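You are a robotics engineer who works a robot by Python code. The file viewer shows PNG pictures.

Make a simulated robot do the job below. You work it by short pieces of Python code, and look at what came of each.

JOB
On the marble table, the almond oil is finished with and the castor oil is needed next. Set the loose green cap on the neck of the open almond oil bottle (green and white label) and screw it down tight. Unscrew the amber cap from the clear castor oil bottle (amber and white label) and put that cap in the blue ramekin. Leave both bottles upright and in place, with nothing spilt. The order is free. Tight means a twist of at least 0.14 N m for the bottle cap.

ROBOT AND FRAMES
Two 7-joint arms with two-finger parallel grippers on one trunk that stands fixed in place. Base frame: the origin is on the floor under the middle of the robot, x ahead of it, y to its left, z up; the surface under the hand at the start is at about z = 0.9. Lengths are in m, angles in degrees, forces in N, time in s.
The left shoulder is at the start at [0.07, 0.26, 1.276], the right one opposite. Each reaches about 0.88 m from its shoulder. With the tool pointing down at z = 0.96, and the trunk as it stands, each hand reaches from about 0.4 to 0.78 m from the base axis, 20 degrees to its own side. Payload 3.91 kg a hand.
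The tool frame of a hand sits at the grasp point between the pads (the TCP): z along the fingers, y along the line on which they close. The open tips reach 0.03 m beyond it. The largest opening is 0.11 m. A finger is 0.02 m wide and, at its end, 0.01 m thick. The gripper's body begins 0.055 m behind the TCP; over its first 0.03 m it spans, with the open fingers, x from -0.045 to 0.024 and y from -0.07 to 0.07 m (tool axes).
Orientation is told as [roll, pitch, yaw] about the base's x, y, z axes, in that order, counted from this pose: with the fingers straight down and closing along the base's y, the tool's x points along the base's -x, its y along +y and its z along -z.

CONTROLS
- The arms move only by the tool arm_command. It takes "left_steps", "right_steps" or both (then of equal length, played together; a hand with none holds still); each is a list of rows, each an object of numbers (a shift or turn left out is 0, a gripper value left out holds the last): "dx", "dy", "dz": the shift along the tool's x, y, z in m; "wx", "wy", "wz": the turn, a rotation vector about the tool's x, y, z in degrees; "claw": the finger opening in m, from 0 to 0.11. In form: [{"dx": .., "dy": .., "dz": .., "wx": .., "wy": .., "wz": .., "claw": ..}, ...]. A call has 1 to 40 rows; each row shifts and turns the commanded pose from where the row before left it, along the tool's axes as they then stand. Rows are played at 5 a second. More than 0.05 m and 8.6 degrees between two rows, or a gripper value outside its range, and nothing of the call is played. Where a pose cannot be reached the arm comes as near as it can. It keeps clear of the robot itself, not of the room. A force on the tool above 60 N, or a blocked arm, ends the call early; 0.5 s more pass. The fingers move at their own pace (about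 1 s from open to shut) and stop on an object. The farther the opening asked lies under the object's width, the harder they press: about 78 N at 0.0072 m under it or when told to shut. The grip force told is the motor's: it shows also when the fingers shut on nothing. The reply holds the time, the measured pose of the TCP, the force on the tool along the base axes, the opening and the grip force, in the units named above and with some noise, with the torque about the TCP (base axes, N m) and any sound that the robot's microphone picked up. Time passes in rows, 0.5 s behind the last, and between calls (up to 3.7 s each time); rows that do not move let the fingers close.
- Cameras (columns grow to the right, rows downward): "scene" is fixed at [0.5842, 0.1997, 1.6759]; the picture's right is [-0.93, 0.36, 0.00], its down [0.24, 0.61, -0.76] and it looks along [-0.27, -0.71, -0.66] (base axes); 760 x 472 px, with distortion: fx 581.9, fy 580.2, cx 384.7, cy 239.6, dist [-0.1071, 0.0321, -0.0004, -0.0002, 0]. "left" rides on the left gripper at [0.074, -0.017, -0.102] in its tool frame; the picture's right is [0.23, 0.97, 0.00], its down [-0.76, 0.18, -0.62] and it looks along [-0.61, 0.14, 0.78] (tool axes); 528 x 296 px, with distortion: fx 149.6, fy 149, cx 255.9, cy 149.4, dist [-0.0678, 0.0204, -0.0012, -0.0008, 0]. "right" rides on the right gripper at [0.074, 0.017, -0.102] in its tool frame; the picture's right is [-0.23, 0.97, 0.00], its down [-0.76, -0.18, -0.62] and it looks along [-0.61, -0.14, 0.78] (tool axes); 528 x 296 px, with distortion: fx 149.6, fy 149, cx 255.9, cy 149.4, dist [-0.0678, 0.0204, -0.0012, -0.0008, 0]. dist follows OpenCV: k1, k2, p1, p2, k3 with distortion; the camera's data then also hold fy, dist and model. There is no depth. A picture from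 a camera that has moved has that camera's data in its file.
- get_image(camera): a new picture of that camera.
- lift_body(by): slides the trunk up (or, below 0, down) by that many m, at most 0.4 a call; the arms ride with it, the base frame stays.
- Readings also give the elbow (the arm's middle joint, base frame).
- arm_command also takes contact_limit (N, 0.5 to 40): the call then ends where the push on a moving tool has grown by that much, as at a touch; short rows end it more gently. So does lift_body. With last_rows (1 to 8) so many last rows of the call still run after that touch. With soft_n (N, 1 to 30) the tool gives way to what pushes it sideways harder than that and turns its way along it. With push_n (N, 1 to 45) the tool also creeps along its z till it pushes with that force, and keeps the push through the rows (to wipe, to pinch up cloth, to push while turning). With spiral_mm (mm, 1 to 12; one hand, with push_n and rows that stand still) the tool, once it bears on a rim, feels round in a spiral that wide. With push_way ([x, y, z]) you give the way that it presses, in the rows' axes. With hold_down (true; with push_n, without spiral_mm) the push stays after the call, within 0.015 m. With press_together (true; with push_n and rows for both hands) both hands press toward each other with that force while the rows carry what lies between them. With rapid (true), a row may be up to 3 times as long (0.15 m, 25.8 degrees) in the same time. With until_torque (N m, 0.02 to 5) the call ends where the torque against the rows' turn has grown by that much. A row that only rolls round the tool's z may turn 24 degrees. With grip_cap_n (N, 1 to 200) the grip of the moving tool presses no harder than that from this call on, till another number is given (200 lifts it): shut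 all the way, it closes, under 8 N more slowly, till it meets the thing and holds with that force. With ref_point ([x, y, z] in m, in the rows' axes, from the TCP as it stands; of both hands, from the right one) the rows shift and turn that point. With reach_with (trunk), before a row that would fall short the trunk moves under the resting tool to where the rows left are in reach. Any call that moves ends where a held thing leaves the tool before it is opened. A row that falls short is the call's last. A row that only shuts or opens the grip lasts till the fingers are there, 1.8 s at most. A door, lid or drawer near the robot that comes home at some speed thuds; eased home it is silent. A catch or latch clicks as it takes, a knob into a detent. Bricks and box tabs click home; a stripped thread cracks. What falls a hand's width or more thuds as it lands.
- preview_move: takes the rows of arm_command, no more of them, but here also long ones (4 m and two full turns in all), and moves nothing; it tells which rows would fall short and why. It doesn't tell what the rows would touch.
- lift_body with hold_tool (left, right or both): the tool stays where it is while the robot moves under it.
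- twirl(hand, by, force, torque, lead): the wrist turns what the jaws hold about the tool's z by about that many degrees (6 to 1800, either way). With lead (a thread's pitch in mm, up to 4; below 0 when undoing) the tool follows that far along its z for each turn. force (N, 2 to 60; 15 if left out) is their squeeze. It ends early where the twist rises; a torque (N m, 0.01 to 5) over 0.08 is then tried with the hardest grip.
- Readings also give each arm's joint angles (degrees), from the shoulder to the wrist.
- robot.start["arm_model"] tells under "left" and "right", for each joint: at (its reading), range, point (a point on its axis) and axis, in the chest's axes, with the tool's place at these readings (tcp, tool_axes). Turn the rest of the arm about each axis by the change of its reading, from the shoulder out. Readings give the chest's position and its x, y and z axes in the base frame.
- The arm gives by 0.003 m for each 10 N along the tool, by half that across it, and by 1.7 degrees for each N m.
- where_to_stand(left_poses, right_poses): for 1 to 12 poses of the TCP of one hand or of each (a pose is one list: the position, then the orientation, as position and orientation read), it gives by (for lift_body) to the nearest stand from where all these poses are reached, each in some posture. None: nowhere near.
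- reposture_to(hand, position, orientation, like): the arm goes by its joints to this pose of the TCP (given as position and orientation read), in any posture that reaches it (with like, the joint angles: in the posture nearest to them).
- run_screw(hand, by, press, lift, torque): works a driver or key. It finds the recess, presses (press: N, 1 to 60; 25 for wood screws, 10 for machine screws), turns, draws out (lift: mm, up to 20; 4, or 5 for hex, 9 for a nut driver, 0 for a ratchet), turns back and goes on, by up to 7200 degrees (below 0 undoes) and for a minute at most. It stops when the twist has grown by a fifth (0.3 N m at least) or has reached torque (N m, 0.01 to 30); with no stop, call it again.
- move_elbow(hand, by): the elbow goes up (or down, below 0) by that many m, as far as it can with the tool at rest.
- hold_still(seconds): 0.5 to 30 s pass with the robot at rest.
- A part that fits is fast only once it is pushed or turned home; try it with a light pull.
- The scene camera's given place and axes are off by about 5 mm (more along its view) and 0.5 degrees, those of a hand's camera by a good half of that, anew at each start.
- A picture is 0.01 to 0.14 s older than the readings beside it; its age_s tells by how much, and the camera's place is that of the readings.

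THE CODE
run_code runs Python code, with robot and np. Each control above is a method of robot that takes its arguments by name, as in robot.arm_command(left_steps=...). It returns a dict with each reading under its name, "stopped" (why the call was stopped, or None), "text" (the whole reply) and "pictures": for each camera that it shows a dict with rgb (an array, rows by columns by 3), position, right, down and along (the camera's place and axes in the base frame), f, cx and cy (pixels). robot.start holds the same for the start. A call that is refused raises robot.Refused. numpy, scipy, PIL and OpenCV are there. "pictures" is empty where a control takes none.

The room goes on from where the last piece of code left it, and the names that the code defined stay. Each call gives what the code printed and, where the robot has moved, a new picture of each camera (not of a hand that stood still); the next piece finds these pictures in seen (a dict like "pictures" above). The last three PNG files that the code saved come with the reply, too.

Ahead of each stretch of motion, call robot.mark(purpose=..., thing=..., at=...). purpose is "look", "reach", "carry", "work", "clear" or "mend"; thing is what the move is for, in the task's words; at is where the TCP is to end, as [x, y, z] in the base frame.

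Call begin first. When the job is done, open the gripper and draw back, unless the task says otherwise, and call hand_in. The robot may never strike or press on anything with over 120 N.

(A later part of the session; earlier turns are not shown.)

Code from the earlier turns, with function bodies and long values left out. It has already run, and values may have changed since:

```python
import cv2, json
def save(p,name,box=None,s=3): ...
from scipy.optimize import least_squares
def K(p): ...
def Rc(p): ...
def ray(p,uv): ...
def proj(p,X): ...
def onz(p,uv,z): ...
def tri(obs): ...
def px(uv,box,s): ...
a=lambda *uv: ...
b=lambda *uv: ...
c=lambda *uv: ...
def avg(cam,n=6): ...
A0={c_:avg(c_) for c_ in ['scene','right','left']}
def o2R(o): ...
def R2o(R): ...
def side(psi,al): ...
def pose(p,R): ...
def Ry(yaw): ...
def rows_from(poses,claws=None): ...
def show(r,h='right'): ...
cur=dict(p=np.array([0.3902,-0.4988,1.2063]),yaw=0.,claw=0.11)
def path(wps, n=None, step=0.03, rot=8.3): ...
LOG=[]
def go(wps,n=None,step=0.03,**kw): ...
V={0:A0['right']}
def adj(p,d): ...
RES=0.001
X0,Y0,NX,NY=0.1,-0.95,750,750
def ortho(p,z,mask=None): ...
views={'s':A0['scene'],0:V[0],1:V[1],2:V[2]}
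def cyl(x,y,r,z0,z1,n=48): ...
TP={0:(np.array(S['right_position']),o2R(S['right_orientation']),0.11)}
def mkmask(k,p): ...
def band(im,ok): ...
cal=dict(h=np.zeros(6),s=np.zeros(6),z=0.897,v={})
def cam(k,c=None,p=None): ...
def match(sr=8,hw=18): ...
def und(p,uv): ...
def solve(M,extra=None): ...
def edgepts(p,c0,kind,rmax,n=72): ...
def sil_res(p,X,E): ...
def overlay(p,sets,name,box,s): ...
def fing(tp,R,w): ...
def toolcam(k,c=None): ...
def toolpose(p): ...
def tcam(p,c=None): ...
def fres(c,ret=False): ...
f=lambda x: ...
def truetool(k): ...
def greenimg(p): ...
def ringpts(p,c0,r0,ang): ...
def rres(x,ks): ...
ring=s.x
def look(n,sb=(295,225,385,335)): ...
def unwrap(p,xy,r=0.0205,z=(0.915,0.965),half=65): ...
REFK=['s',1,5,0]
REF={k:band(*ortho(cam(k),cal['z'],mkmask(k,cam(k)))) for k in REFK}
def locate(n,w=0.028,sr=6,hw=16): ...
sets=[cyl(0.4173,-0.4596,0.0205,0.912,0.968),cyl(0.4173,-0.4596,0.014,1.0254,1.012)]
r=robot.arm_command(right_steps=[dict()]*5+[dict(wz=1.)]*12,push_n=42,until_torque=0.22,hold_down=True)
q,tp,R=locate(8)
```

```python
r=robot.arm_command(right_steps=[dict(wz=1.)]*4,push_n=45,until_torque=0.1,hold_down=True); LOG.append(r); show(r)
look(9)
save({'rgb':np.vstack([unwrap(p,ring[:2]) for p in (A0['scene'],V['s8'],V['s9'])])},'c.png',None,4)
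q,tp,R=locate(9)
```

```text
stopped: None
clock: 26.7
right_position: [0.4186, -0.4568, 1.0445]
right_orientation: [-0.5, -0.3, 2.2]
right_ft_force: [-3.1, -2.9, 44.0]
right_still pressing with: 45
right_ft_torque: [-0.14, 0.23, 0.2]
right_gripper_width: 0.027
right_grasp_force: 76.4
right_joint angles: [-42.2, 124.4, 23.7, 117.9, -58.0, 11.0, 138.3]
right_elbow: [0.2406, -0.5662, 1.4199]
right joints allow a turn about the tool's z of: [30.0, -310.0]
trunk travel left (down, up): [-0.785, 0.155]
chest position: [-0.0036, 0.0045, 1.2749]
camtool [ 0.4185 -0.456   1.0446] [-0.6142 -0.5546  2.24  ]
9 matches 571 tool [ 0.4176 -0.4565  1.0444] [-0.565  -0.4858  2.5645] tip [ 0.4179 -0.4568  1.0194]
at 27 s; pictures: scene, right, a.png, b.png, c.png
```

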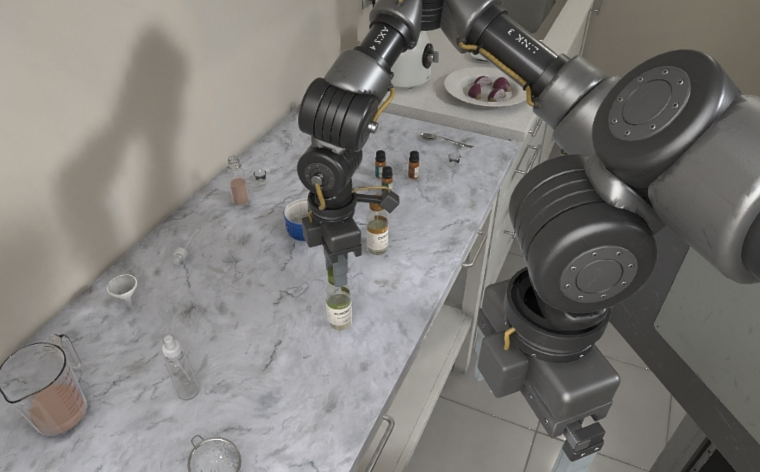

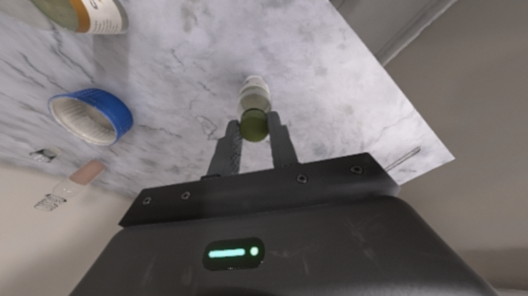

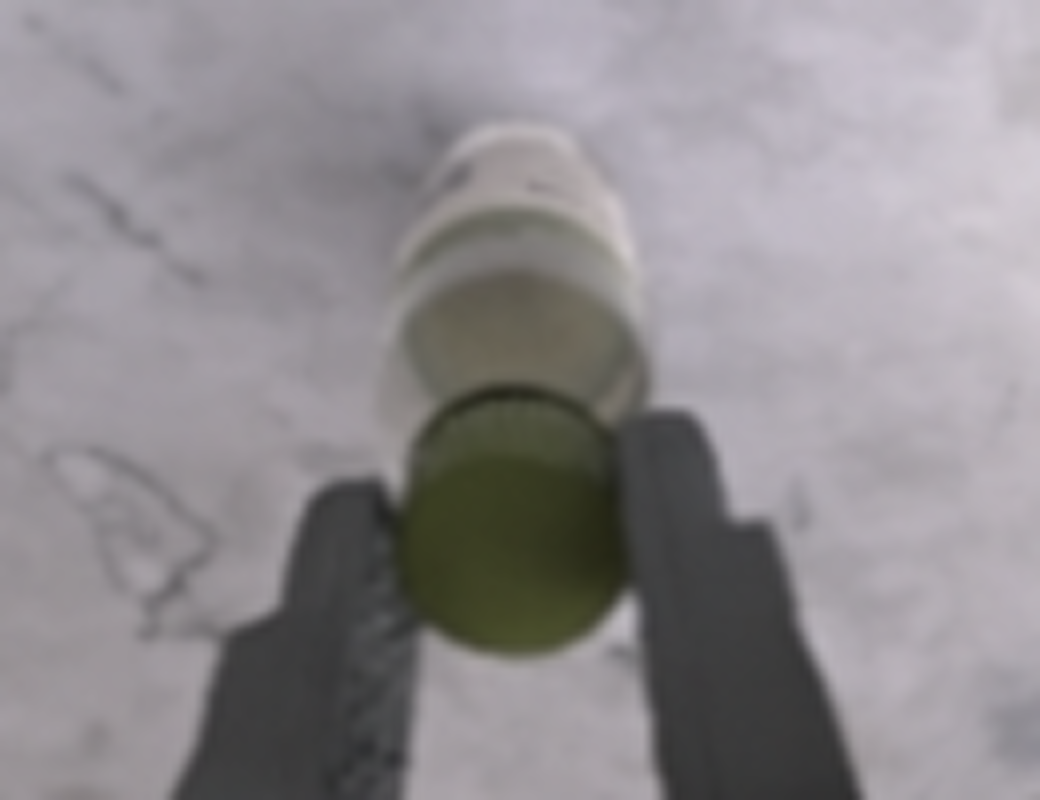

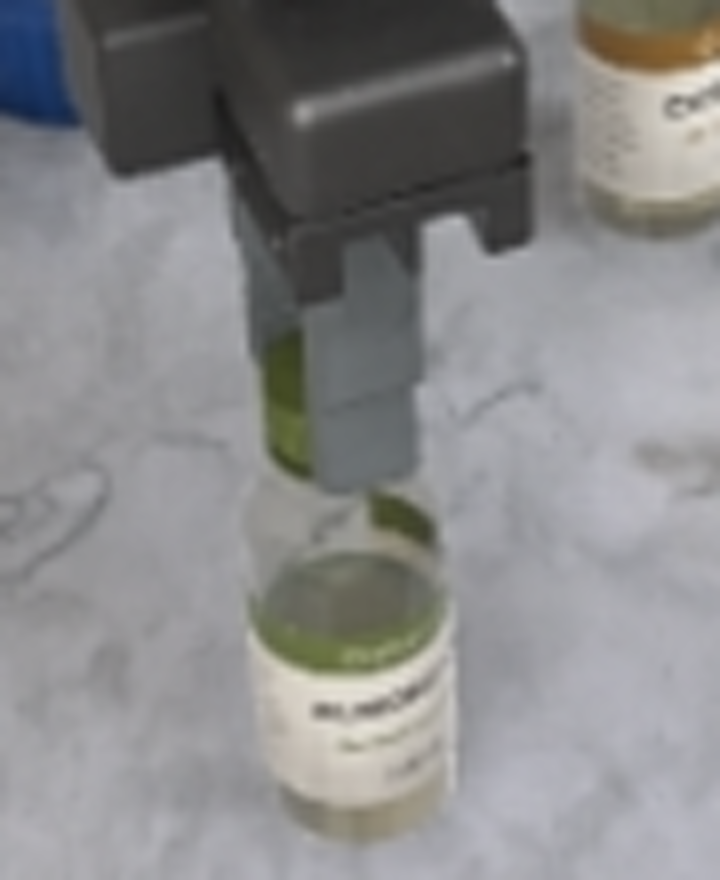

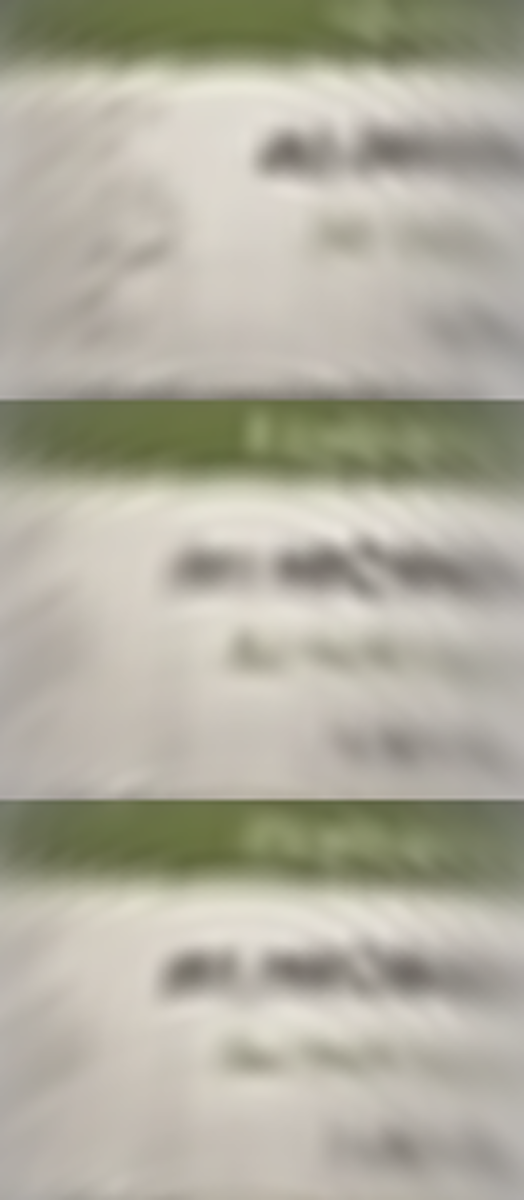

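```python
robot.mark(purpose='clear',thing='green cap on the almond oil bottle',at=[0.4175,-0.459,1.075])
r=robot.arm_command(right_steps=[dict()]*3,push_n=1.5); LOG.append(r); show(r)
look(10)
q,tp,R=locate(10)
# amber cap from the earlier views
Ea={k:edgepts(views[k],proj(cam(k),[0.2908,-0.6149,1.019])[0],'a',{'s':12,0:17}[k]) for k in ('s',0)}
f=lambda x:np.concatenate([sil_res(cam(k),cyl(x[0],x[1],0.014,x[2]-0.0185,x[2]),Ea[k]) for k in Ea])
s=least_squares(f,[0.2908,-0.6149,1.0254],x_scale=1e-3,loss='cauchy',f_scale=0.3,diff_step=1e-5); ac=s.x; print('amber',ac)
overlay(cam(0),[cyl(ac[0],ac[1],0.014,ac[2]-0.0185,ac[2])],'c.png',(145,10,215,65),12)
```

```text
stopped: None
clock: 27.8
right_position: [0.4177, -0.4574, 1.0435]
right_orientation: [0.3, -0.1, 1.8]
right_ft_force: [-0.7, 1.0, 3.4]
right_mean force: [-1.43, -0.16, 15.63]
right_ft_torque: [0.12, 0.07, -0.01]
right_gripper_width: 0.027
right_grasp_force: 76.1
right_joint angles: [-41.1, 123.9, 23.4, 118.2, -58.3, 11.8, 138.4]
right_elbow: [0.2365, -0.5678, 1.4205]
right joints allow a turn about the tool's z of: [30.0, -310.0]
trunk travel left (down, up): [-0.785, 0.155]
chest position: [-0.0005, -0.0, 1.2751]
camtool [ 0.4193 -0.459   1.0448] [ 0.3335 -0.053   1.8302]
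10 matches 569 tool [ 0.4182 -0.459   1.0448] [ 0.2491 -0.1677  1.9182] tip [ 0.4183 -0.4589  1.0198]
amber [ 0.2919 -0.6141  1.0263]
at 28 s; pictures: scene, left, a.png, b.png, c.png
```

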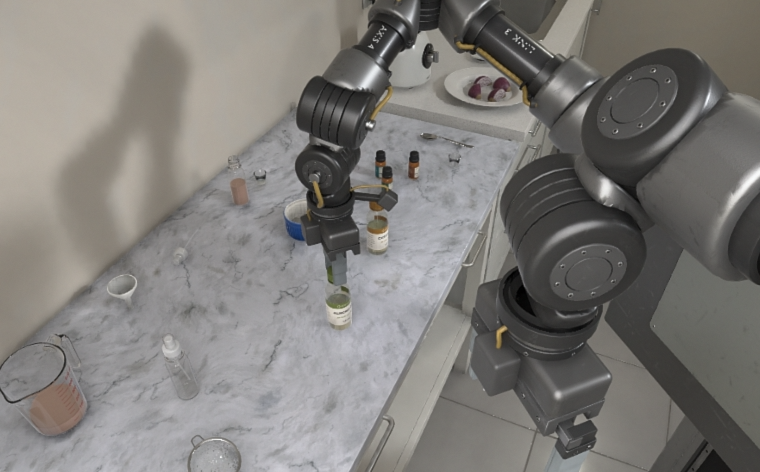

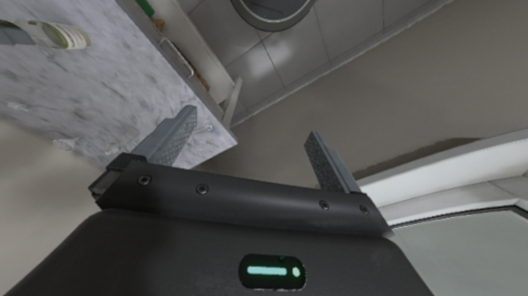

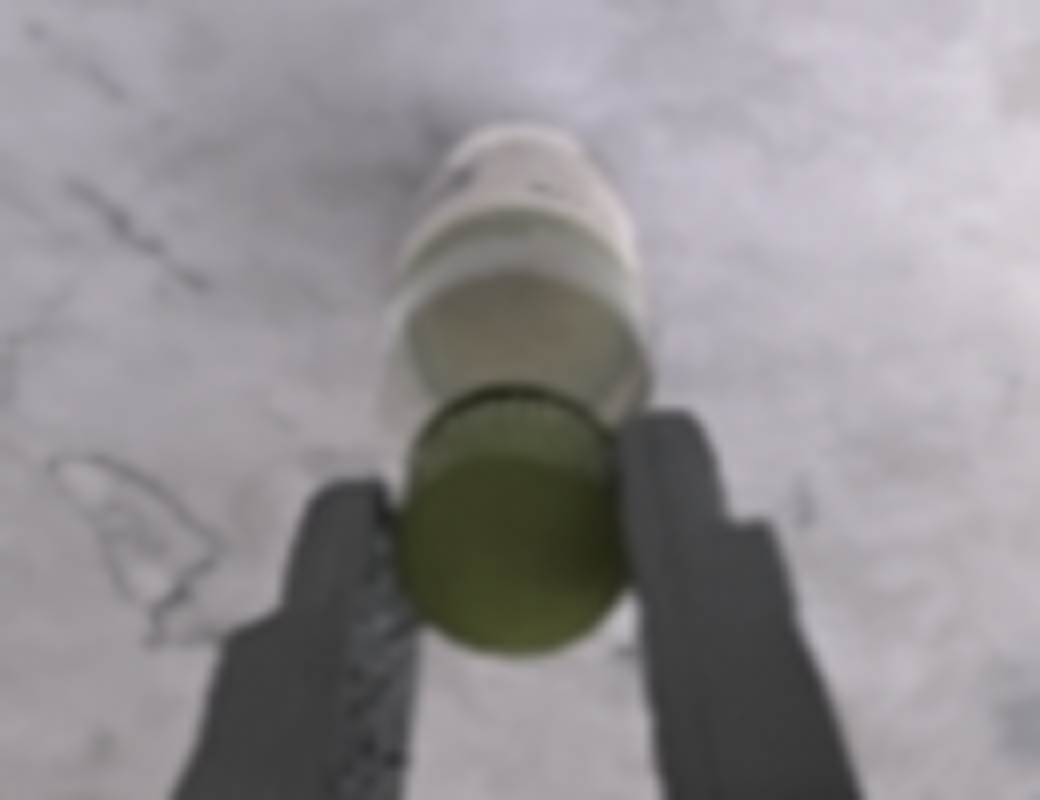

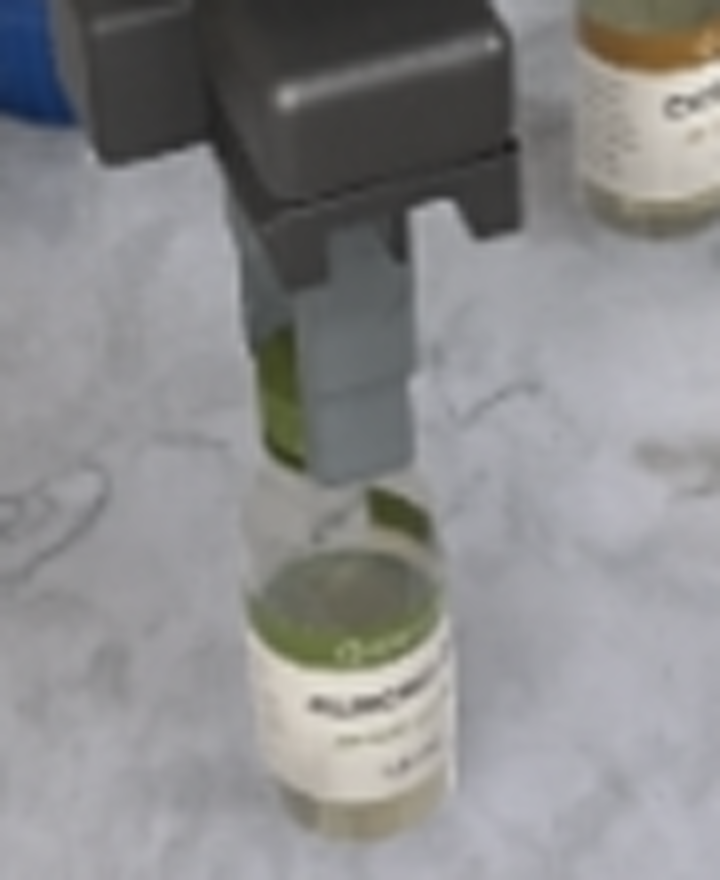

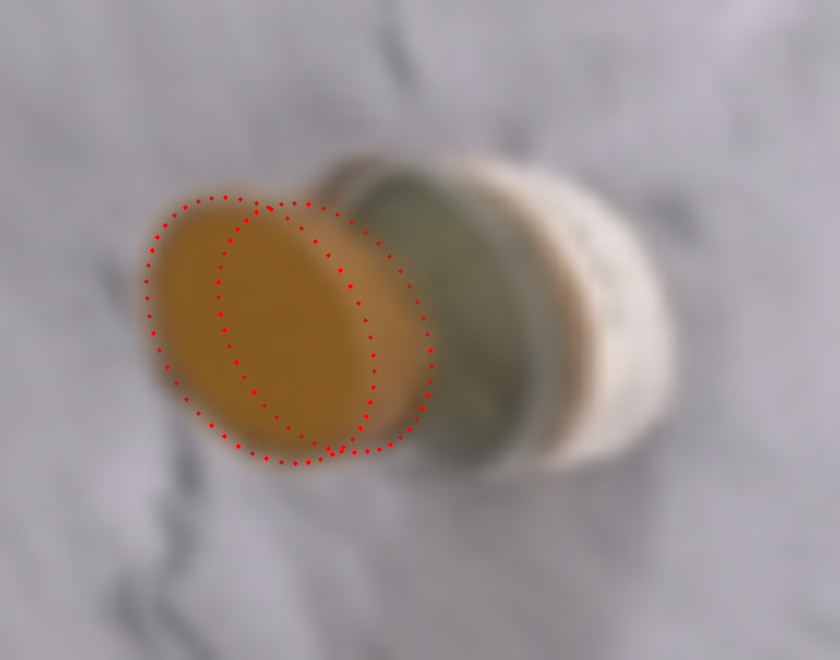

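```python
cur.update(p=np.array([0.4180,-0.4594,1.0442]),yaw=1.9,claw=0.05)
rows,X=path([([0.416,-0.461,1.078],0,0.05),([0.36,-0.53,1.088],-12,0.05),([0.2919,-0.6141,1.072],-25,0.05)],step=0.025)
print(X)
robot.mark(purpose='clear',thing='green cap on the almond oil bottle',at=[0.418,-0.459,1.044])
r=robot.arm_command(right_steps=[dict(claw=0.05)])
robot.mark(purpose='reach',thing='amber cap of the castor oil bottle',at=[0.2919,-0.6141,1.045])
r=go([([0.416,-0.461,1.078],0,0.05),([0.36,-0.53,1.088],-12,0.05),([0.2919,-0.6141,1.072],-25,0.05)],step=0.025)
look(11,(305,165,415,335))
q,tp,R=locate(11,0.05)
```

```text
[[  0.418   -0.4594   1.0442   1.9      0.05  ]
 [  0.4169  -0.4602   1.0718   0.737    0.05  ]
 [  0.413   -0.4643   1.0807  -1.1525   0.05  ]
 [  0.4003  -0.4798   1.0845  -4.12     0.05  ]
 [  0.3825  -0.502    1.0869  -7.6429   0.05  ]
 [  0.3646  -0.5243   1.0879 -11.0821   0.05  ]
 [  0.3498  -0.5426   1.0876 -14.0434   0.05  ]
 [  0.3353  -0.5605   1.0859 -16.9008   0.05  ]
 [  0.3208  -0.5784   1.0827 -19.6836   0.05  ]
 [  0.3064  -0.5962   1.078  -22.3853   0.05  ]
 [  0.2919  -0.6141   1.072  -25.       0.05  ]]
stopped: None
clock: 31.4
right_position: [0.2908, -0.6139, 1.0687]
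right_orientation: [-0.1, -0.2, -25.1]
right_ft_force: [-0.1, -0.2, -0.5]
right_ft_torque: [-0.01, -0.05, 0.0]
right_gripper_width: 0.0502
right_grasp_force: 0.0
right_joint angles: [13.4, 113.4, -29.7, 114.6, -66.7, 14.4, 133.9]
right_elbow: [0.0675, -0.6144, 1.4126]
right joints allow a turn about the tool's z of: [40.0, -310.0]
trunk travel left (down, up): [-0.785, 0.155]
chest position: [0.0003, -0.0004, 1.2748]
camtool [ 0.2914 -0.6135  1.07  ] [ -0.2346  -0.2729 -25.1045]
11 matches 547 tool [ 0.2924 -0.6136  1.0695] [ -0.2373  -0.4054 -25.0926] tip [ 0.2925 -0.6138  1.0445]
at 31 s; pictures: scene, right, a.png, b.png
```

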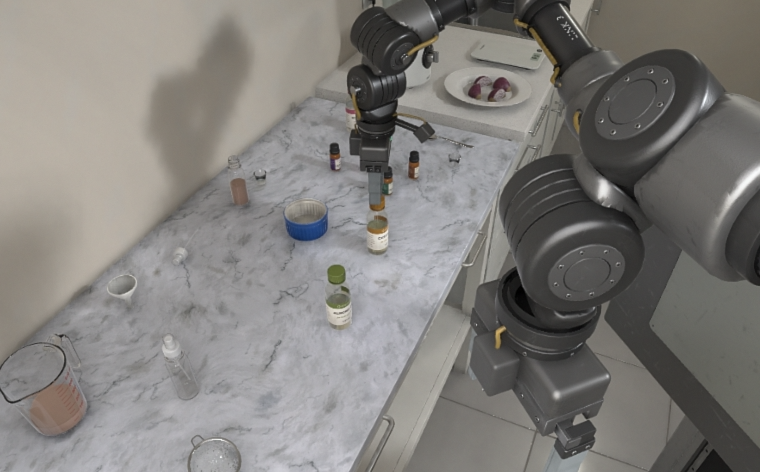

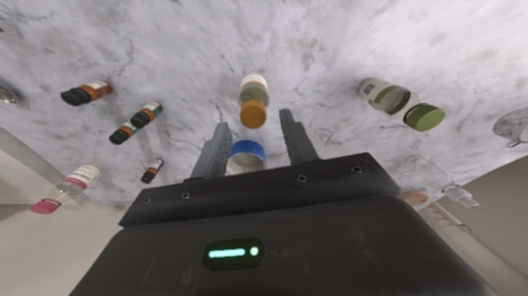

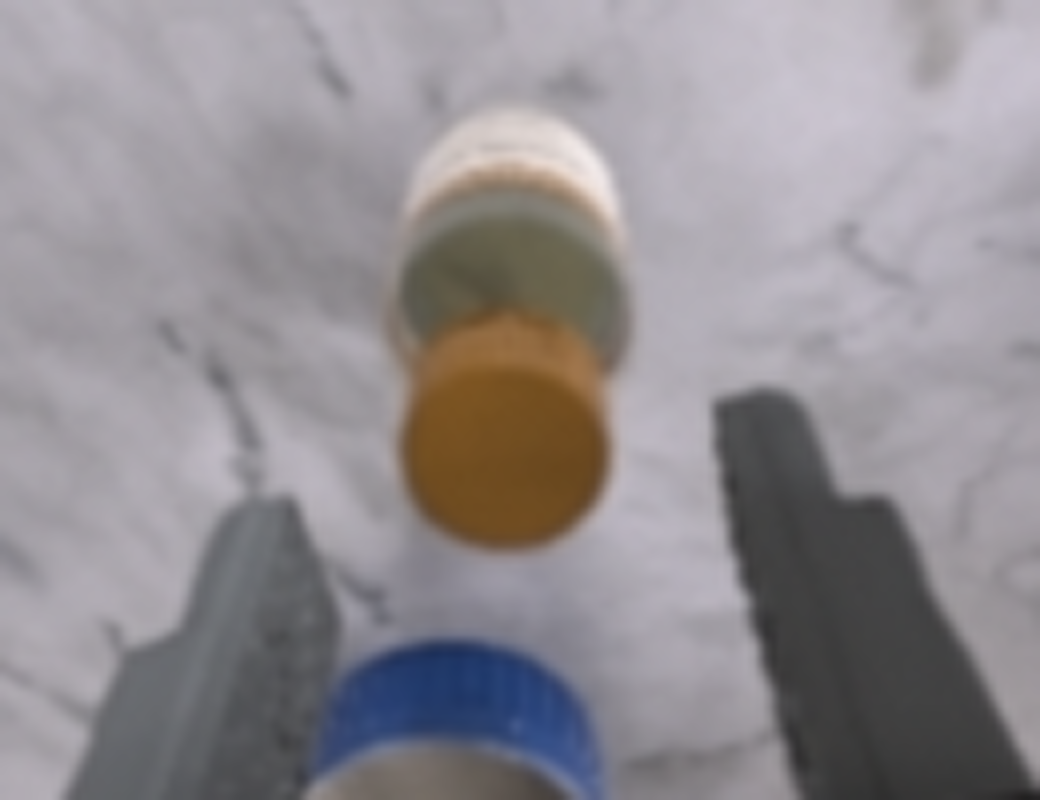

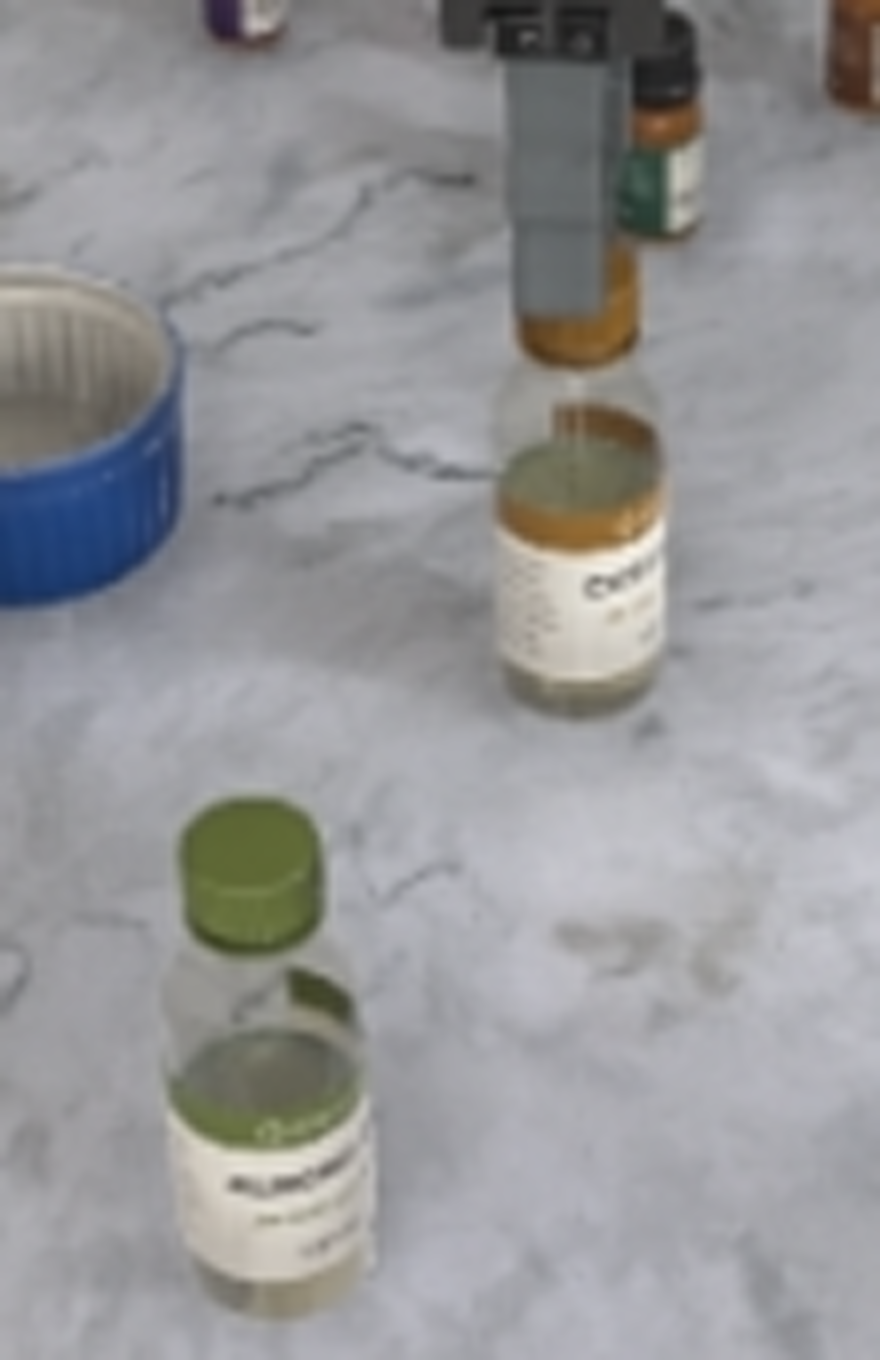

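```python
E=edgepts(q,proj(q,[ac[0],ac[1],1.022])[0],'a',16); E=np.r_[E[:39],E[-3:]]
s=least_squares(lambda x:sil_res(q,cyl(x[0],x[1],0.014,1.008,1.0259),E),ac[:2],x_scale=1e-3,loss='cauchy',f_scale=0.3,diff_step=1e-5); print(s.x); acxy=s.x
tip=tp+R@[0.0002,0,0.02]
d=np.r_[acxy-tip[:2],1.0446-tp[2]]; print(d)
assert np.linalg.norm(d[:2])<0.003
r=go([(cur['p']+d,-25,0.04)],step=0.009)
look(12,(335,165,425,275))
q,tp,R=locate(12,0.04)
t=tcam(V[12]); zt=tp[2]-1.0259; E=edgepts(t,proj(t,[0,0,0.022])[0],'a',18); E=E[2:33]
s=least_squares(lambda x:sil_res(t,cyl(x[0],x[1],0.014,zt,zt+0.0134),E),[0.0001,0.0001],x_scale=1e-3,loss='cauchy',f_scale=0.3); print('  cap in tool',s.x); off=s.x
```

```text
[ 0.291  -0.6144]
[-0.0013 -0.0007 -0.0249]
stopped: None
clock: 32.4
right_position: [0.2912, -0.6146, 1.0446]
right_orientation: [0.1, -0.1, -25.2]
right_ft_force: [0.6, -0.5, -0.3]
right_ft_torque: [0.02, -0.02, -0.02]
right_gripper_width: 0.0404
right_grasp_force: 0.0
right_joint angles: [12.9, 111.0, -31.8, 114.1, -65.3, 11.5, 133.6]
right_elbow: [0.069, -0.6202, 1.3963]
right joints allow a turn about the tool's z of: [40.0, -310.0]
trunk travel left (down, up): [-0.785, 0.155]
chest position: [0.0007, -0.001, 1.2759]
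camtool [ 0.2908 -0.6147  1.0448] [  0.0564  -0.1555 -25.1884]
12 matches 461 tool [ 0.2915 -0.6141  1.0445] [ -0.0079  -0.2468 -25.1448] tip [ 0.2916 -0.6142  1.0195]
  cap in tool [ 0.0003 -0.0004]
at 32 s; pictures: scene, right, a.png, b.png
```

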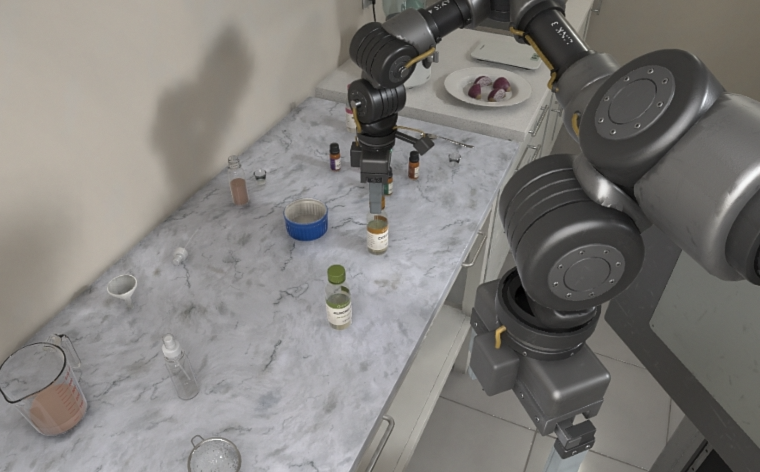

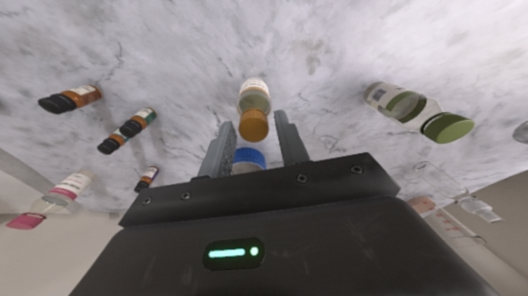

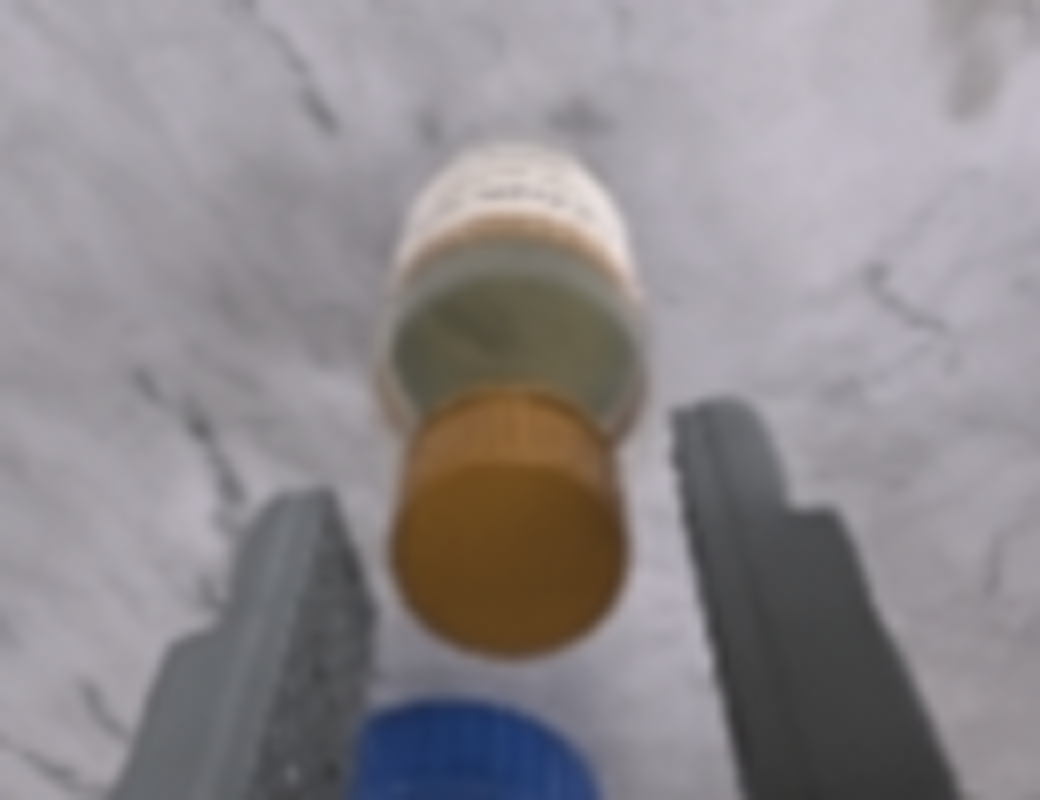

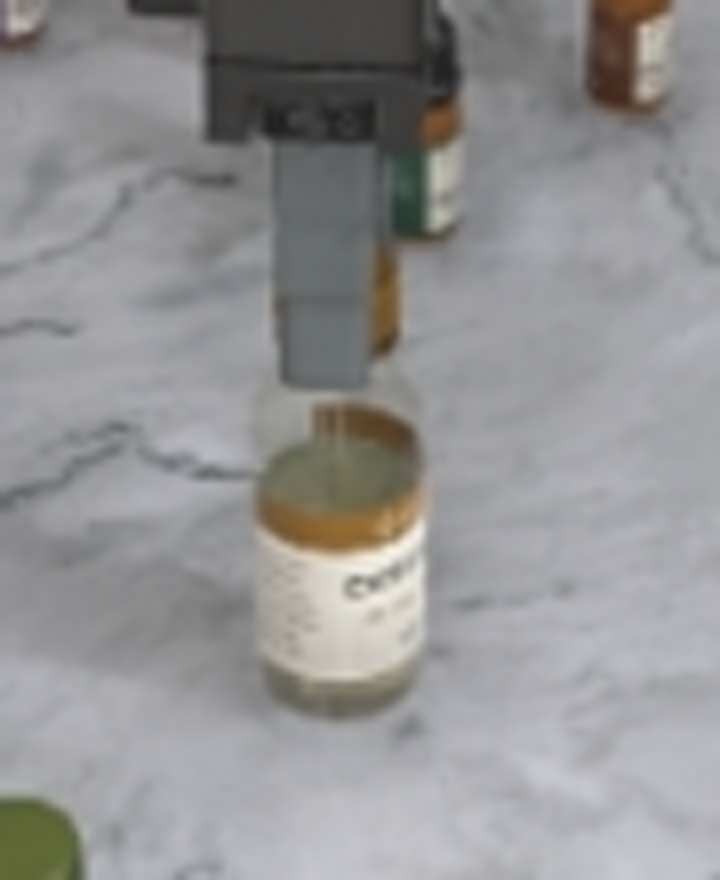

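```python
r=robot.arm_command(right_steps=[dict(dy=-0.0004,claw=0.034),dict(claw=0.0)]); show(r); cur['claw']=0.
robot.mark(purpose='work',thing='unscrew the amber cap of the castor oil bottle',at=[0.291,-0.6144,1.047])
comp=Ry(-25).T@np.array([0.0,-0.003,0])
rows=[dict(dx=float(comp[0]/4),dy=float(comp[1]/4))]*4+[dict(wz=-2.)]*8
r=robot.arm_command(right_steps=rows,push_n=45,hold_down=True); LOG.append(r); show(r)
look(13,(335,165,425,275))
q,tp,R=locate(13)
save({'rgb':np.vstack([unwrap(p,acxy) for p in (A0['scene'],V['s13'])])},'c.png',None,4)
```

```text
stopped: None
clock: 33.4
right_position: [0.2907, -0.6151, 1.0446]
right_orientation: [0.2, -0.1, -25.2]
right_ft_force: [-0.5, 0.3, 0.3]
right_ft_torque: [0.04, 0.04, 0.0]
right_gripper_width: 0.0274
right_grasp_force: 78.4
right_joint angles: [12.9, 111.0, -31.8, 113.9, -65.3, 11.7, 133.4]
right_elbow: [0.069, -0.6202, 1.3963]
right joints allow a turn about the tool's z of: [40.0, -310.0]
trunk travel left (down, up): [-0.785, 0.155]
chest position: [0.0007, -0.0007, 1.276]
stopped: None
clock: 36.2
right_position: [0.2915, -0.6153, 1.0448]
right_orientation: [-0.2, -0.8, -9.7]
right_ft_force: [0.4, 0.4, 44.3]
right_still pressing with: 45
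right_ft_torque: [0.28, 0.14, -0.33]
right_gripper_width: 0.0274
right_grasp_force: 77.9
right_joint angles: [11.8, 111.0, -32.0, 113.0, -63.9, 11.5, 117.4]
right_elbow: [0.0691, -0.6187, 1.3997]
right joints allow a turn about the tool's z of: [50.0, -300.0]
trunk travel left (down, up): [-0.785, 0.155]
chest position: [-0.0028, 0.0068, 1.277]
camtool [ 0.2922 -0.6142  1.0437] [-0.1821 -0.7752 -9.676 ]
13 matches 515 tool [ 0.2925 -0.614   1.0445] [ -0.2239  -0.7034 -10.2362] tip [ 0.2928 -0.6141  1.0195]
at 36 s; pictures: scene, right, left, a.png, b.png, c.png
```

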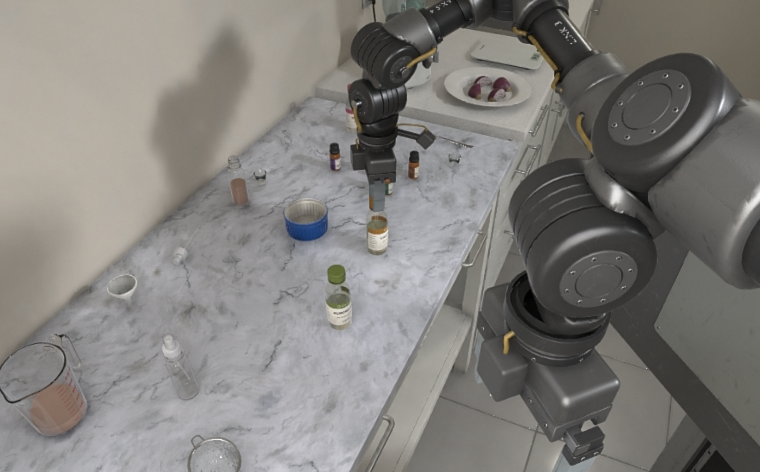

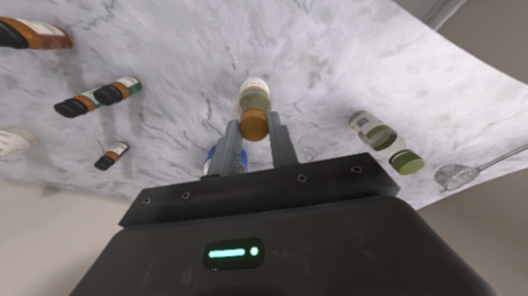

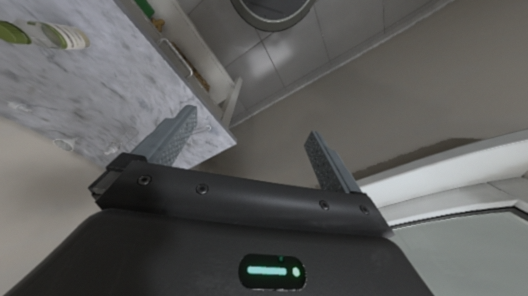

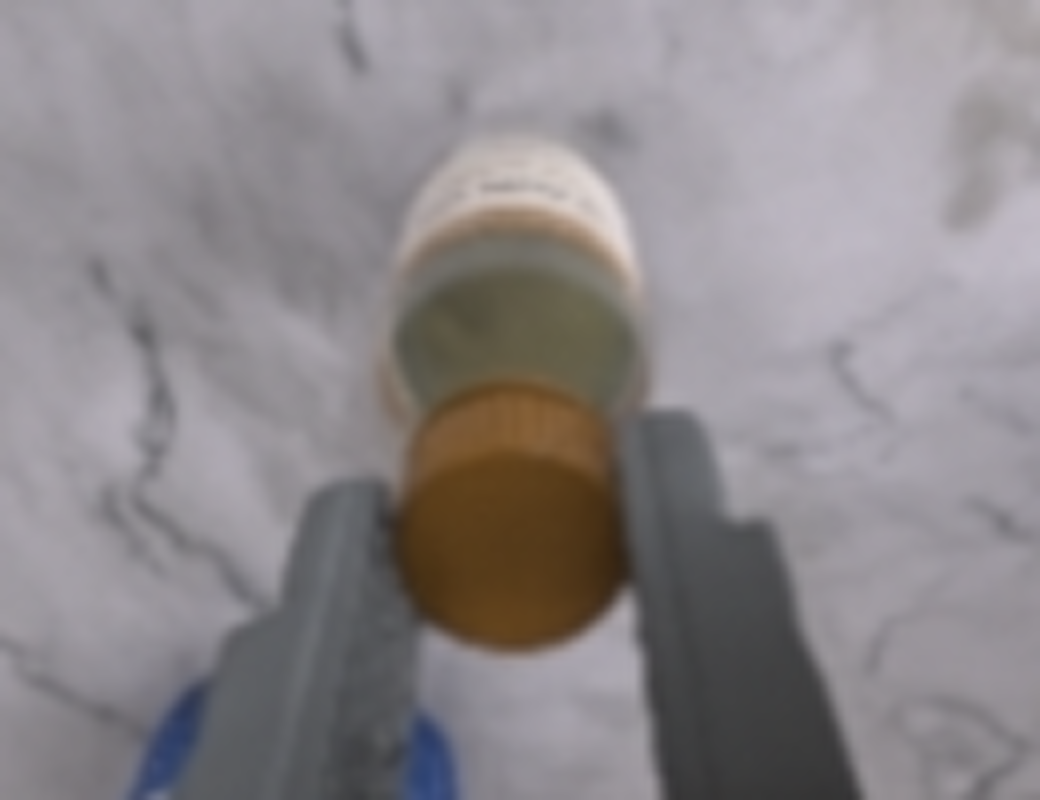

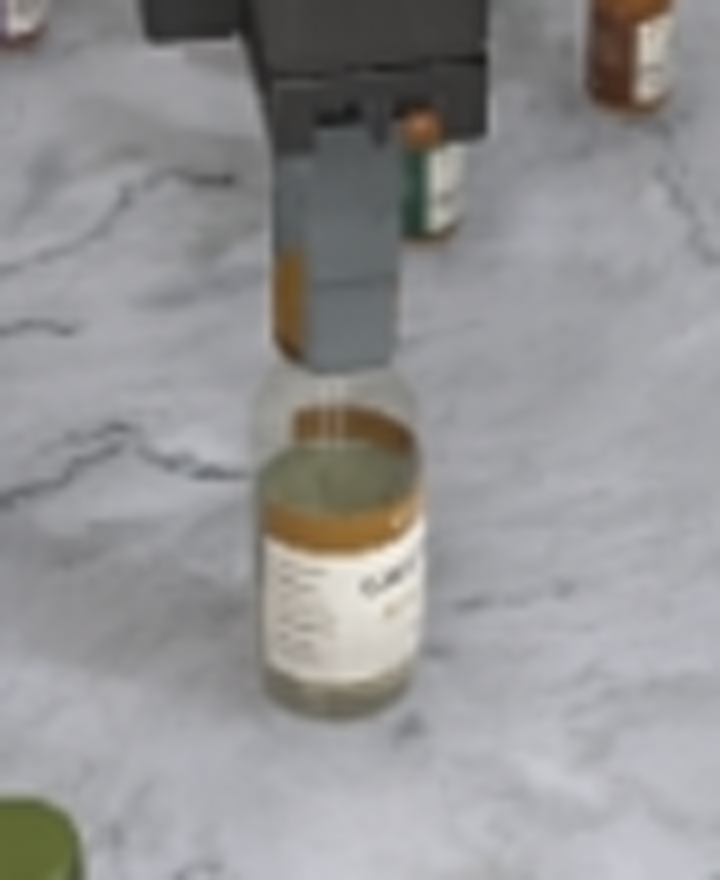

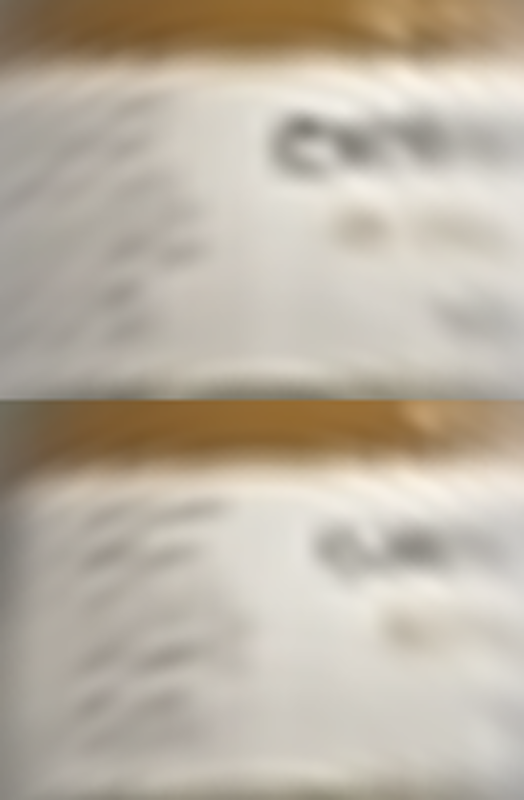

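```python
import time
t0=time.time()
for p in ([0.40,-0.33,0.955],[0.44,-0.30,0.955],[0.45,-0.27,0.955]):
    for psi in (-70,-85):
        for al in (15,30,45):
            r_=robot.where_to_stand(left_poses=[pose(p,side(psi,al))])
            print(p,psi,al,r_['text'].replace('\n',' | '))
print(time.time()-t0)
for uv in [(470,245),(440,305),(415,352),(385,410),(357,463)]: print(onz(cam('s'),uv,0.9))
print({k:v for k,v in LOG[-1].items() if k.startswith('left')})
```

```text
[0.4, -0.33, 0.955] -70 15 by: -0.1
[0.4, -0.33, 0.955] -70 30 by: -0.1
[0.4, -0.33, 0.955] -70 45 by: 0.0
[0.4, -0.33, 0.955] -85 15 by: -0.1
[0.4, -0.33, 0.955] -85 30 by: -0.1
[0.4, -0.33, 0.955] -85 45 by: -0.2
[0.44, -0.3, 0.955] -70 15 by: -0.1
[0.44, -0.3, 0.955] -70 30 by: -0.1
[0.44, -0.3, 0.955] -70 45 by: -0.1
[0.44, -0.3, 0.955] -85 15 by: -0.1
[0.44, -0.3, 0.955] -85 30 by: -0.1
[0.44, -0.3, 0.955] -85 45 by: -0.2
[0.45, -0.27, 0.955] -70 15 by: 0.0
[0.45, -0.27, 0.955] -70 30 by: 0.0
[0.45, -0.27, 0.955] -70 45 by: 0.0
[0.45, -0.27, 0.955] -85 15 by: -0.1
[0.45, -0.27, 0.955] -85 30 by: -0.1
[0.45, -0.27, 0.955] -85 45 by: -0.1
2.2012810707092285
[ 0.1119 -0.5619  0.9   ]
[ 0.2364 -0.4344  0.9   ]
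[ 0.3194 -0.3523  0.9   ]
[ 0.4051 -0.2654  0.9   ]
[ 0.4729 -0.1974  0.9   ]
{'left_position': [0.3849, -0.0083, 1.2594], 'left_orientation': [-0.2, -0.2, 0.0], 'left_ft_force': [-0.4, 0.3, 0.3], 'left_ft_torque': [-0.02, -0.02, -0.01], 'left_gripper_width': 0.1101, 'left_grasp_force': 0.1, 'left_joint angles': [131.1, 0.6, -90.4, 103.8, -78.3, 39.7, -162.7], 'left_elbow': [0.3563, 0.2335, 1.5264]}
at 36 s; pictures: scene
```

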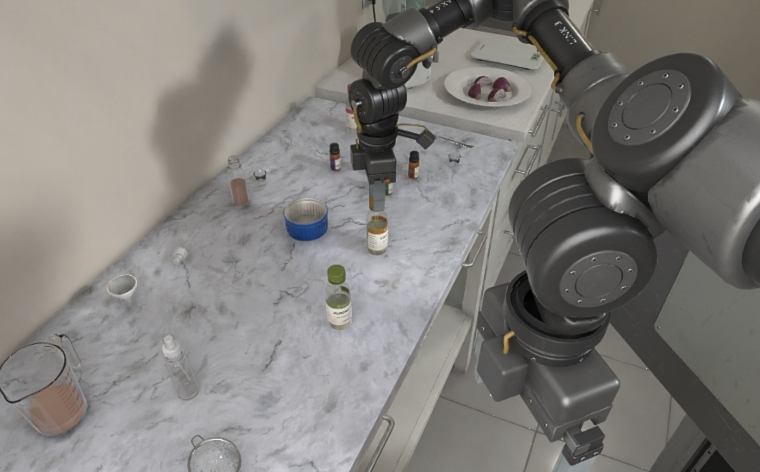

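```python
comp=Ry(-9).T@np.array([-0.001,0.003,0])
r=robot.arm_command(right_steps=[dict(dx=float(comp[0]/3),dy=float(comp[1]/3))]*3,push_n=1.5); LOG.append(r); show(r,None)
look(14,(335,165,425,275)); q,tp,R=locate(14)
pl=np.array(r['left_position']); Rl=o2R(r['left_orientation'])
def lposes(p,psi,al):
    Rg=side(psi,al); p=np.array(p)
    return [(pl,Rl),(p-Rg[:,2]*0.09+[0,0,0.02],Rg),(p,Rg)]
for p in ([0.40,-0.328,0.95],[0.42,-0.308,0.95],[0.44,-0.288,0.95],[0.46,-0.268,0.95]):
    for psi in (-50,-60,-70):
        for al in (15,22):
            r_=robot.preview_move(left_steps=rows_from(lposes(p,psi,al)))
            print(p,psi,al,r_['text'].replace('\n',' | ')[:200])
```

```text
stopped: None
clock: 37.0
left_position: [0.3867, -0.0128, 1.2603]
left_orientation: [0.0, 0.1, 0.0]
left_ft_force: [0.2, -1.1, 0.0]
left_ft_torque: [0.0, -0.01, -0.03]
left_gripper_width: 0.1101
left_grasp_force: 0.0
left_joint angles: [131.3, 0.6, -90.4, 103.7, -78.4, 39.9, -162.9]
left_elbow: [0.3563, 0.2335, 1.5264]
right_position: [0.291, -0.6155, 1.0438]
right_orientation: [0.2, -0.5, -9.1]
right_ft_force: [1.8, 1.4, 5.0]
right_ft_torque: [0.14, -0.17, -0.03]
right_gripper_width: 0.0274
right_grasp_force: 77.8
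right_joint angles: [12.6, 111.7, -32.5, 114.0, -63.8, 11.8, 117.4]
right_elbow: [0.0692, -0.6189, 1.3996]
right joints allow a turn about the tool's z of: [50.0, -300.0]
trunk travel left (down, up): [-0.785, 0.155]
chest position: [0.0013, -0.0003, 1.274]
camtool [ 0.2898 -0.6148  1.0449] [ 0.1085 -0.6166 -8.9727]
14 matches 526 tool [ 0.2922 -0.6146  1.0449] [ 0.1373 -0.53   -8.991 ] tip [ 0.2924 -0.6146  1.0199]
[0.4, -0.328, 0.95] -50 15 left hand would fall short: row 2 (row 2: the arm would meet the robot's body; short by 0.023 m and 0.0 degrees; the last pose is in reach with the trunk moved by -0.05 m; with reach_with the robot lo
[0.4, -0.328, 0.95] -50 22 left hand would fall short: row 2 (row 2: the arm would meet the robot's body; short by 0.008 m and 0.0 degrees; another posture of the arm reaches the last pose; with reach_with the robot looks for a
[0.4, -0.328, 0.95] -60 15 every row is in reach
[0.4, -0.328, 0.95] -60 22 every row is in reach
[0.4, -0.328, 0.95] -70 15 every row is in reach
[0.4, -0.328, 0.95] -70 22 every row is in reach
[0.42, -0.308, 0.95] -50 15 every row is in reach
[0.42, -0.308, 0.95] -50 22 every row is in reach
[0.42, -0.308, 0.95] -60 15 every row is in reach
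[0.42, -0.308, 0.95] -60 22 every row is in reach
[0.42, -0.308, 0.95] -70 15 every row is in reach
[0.42, -0.308, 0.95] -70 22 every row is in reach
[0.44, -0.288, 0.95] -50 15 every row is in reach
[0.44, -0.288, 0.95] -50 22 every row is in reach
[0.44, -0.288, 0.95] -60 15 every row is in reach
[0.44, -0.288, 0.95] -60 22 every row is in reach
[0.44, -0.288, 0.95] -70 15 every row is in reach
[0.44, -0.288, 0.95] -70 22 every row is in reach
[0.46, -0.268, 0.95] -50 15 every row is in reach
[0.46, -0.268, 0.95] -50 22 every row is in reach
[0.46, -0.268, 0.95] -60 15 every row is in reach
[0.46, -0.268, 0.95] -60 22 every row is in reach
[0.46, -0.268, 0.95] -70 15 every row is in reach
[0.46, -0.268, 0.95] -70 22 every row is in reach
at 37 s; pictures: scene, left, a.png, b.png
```

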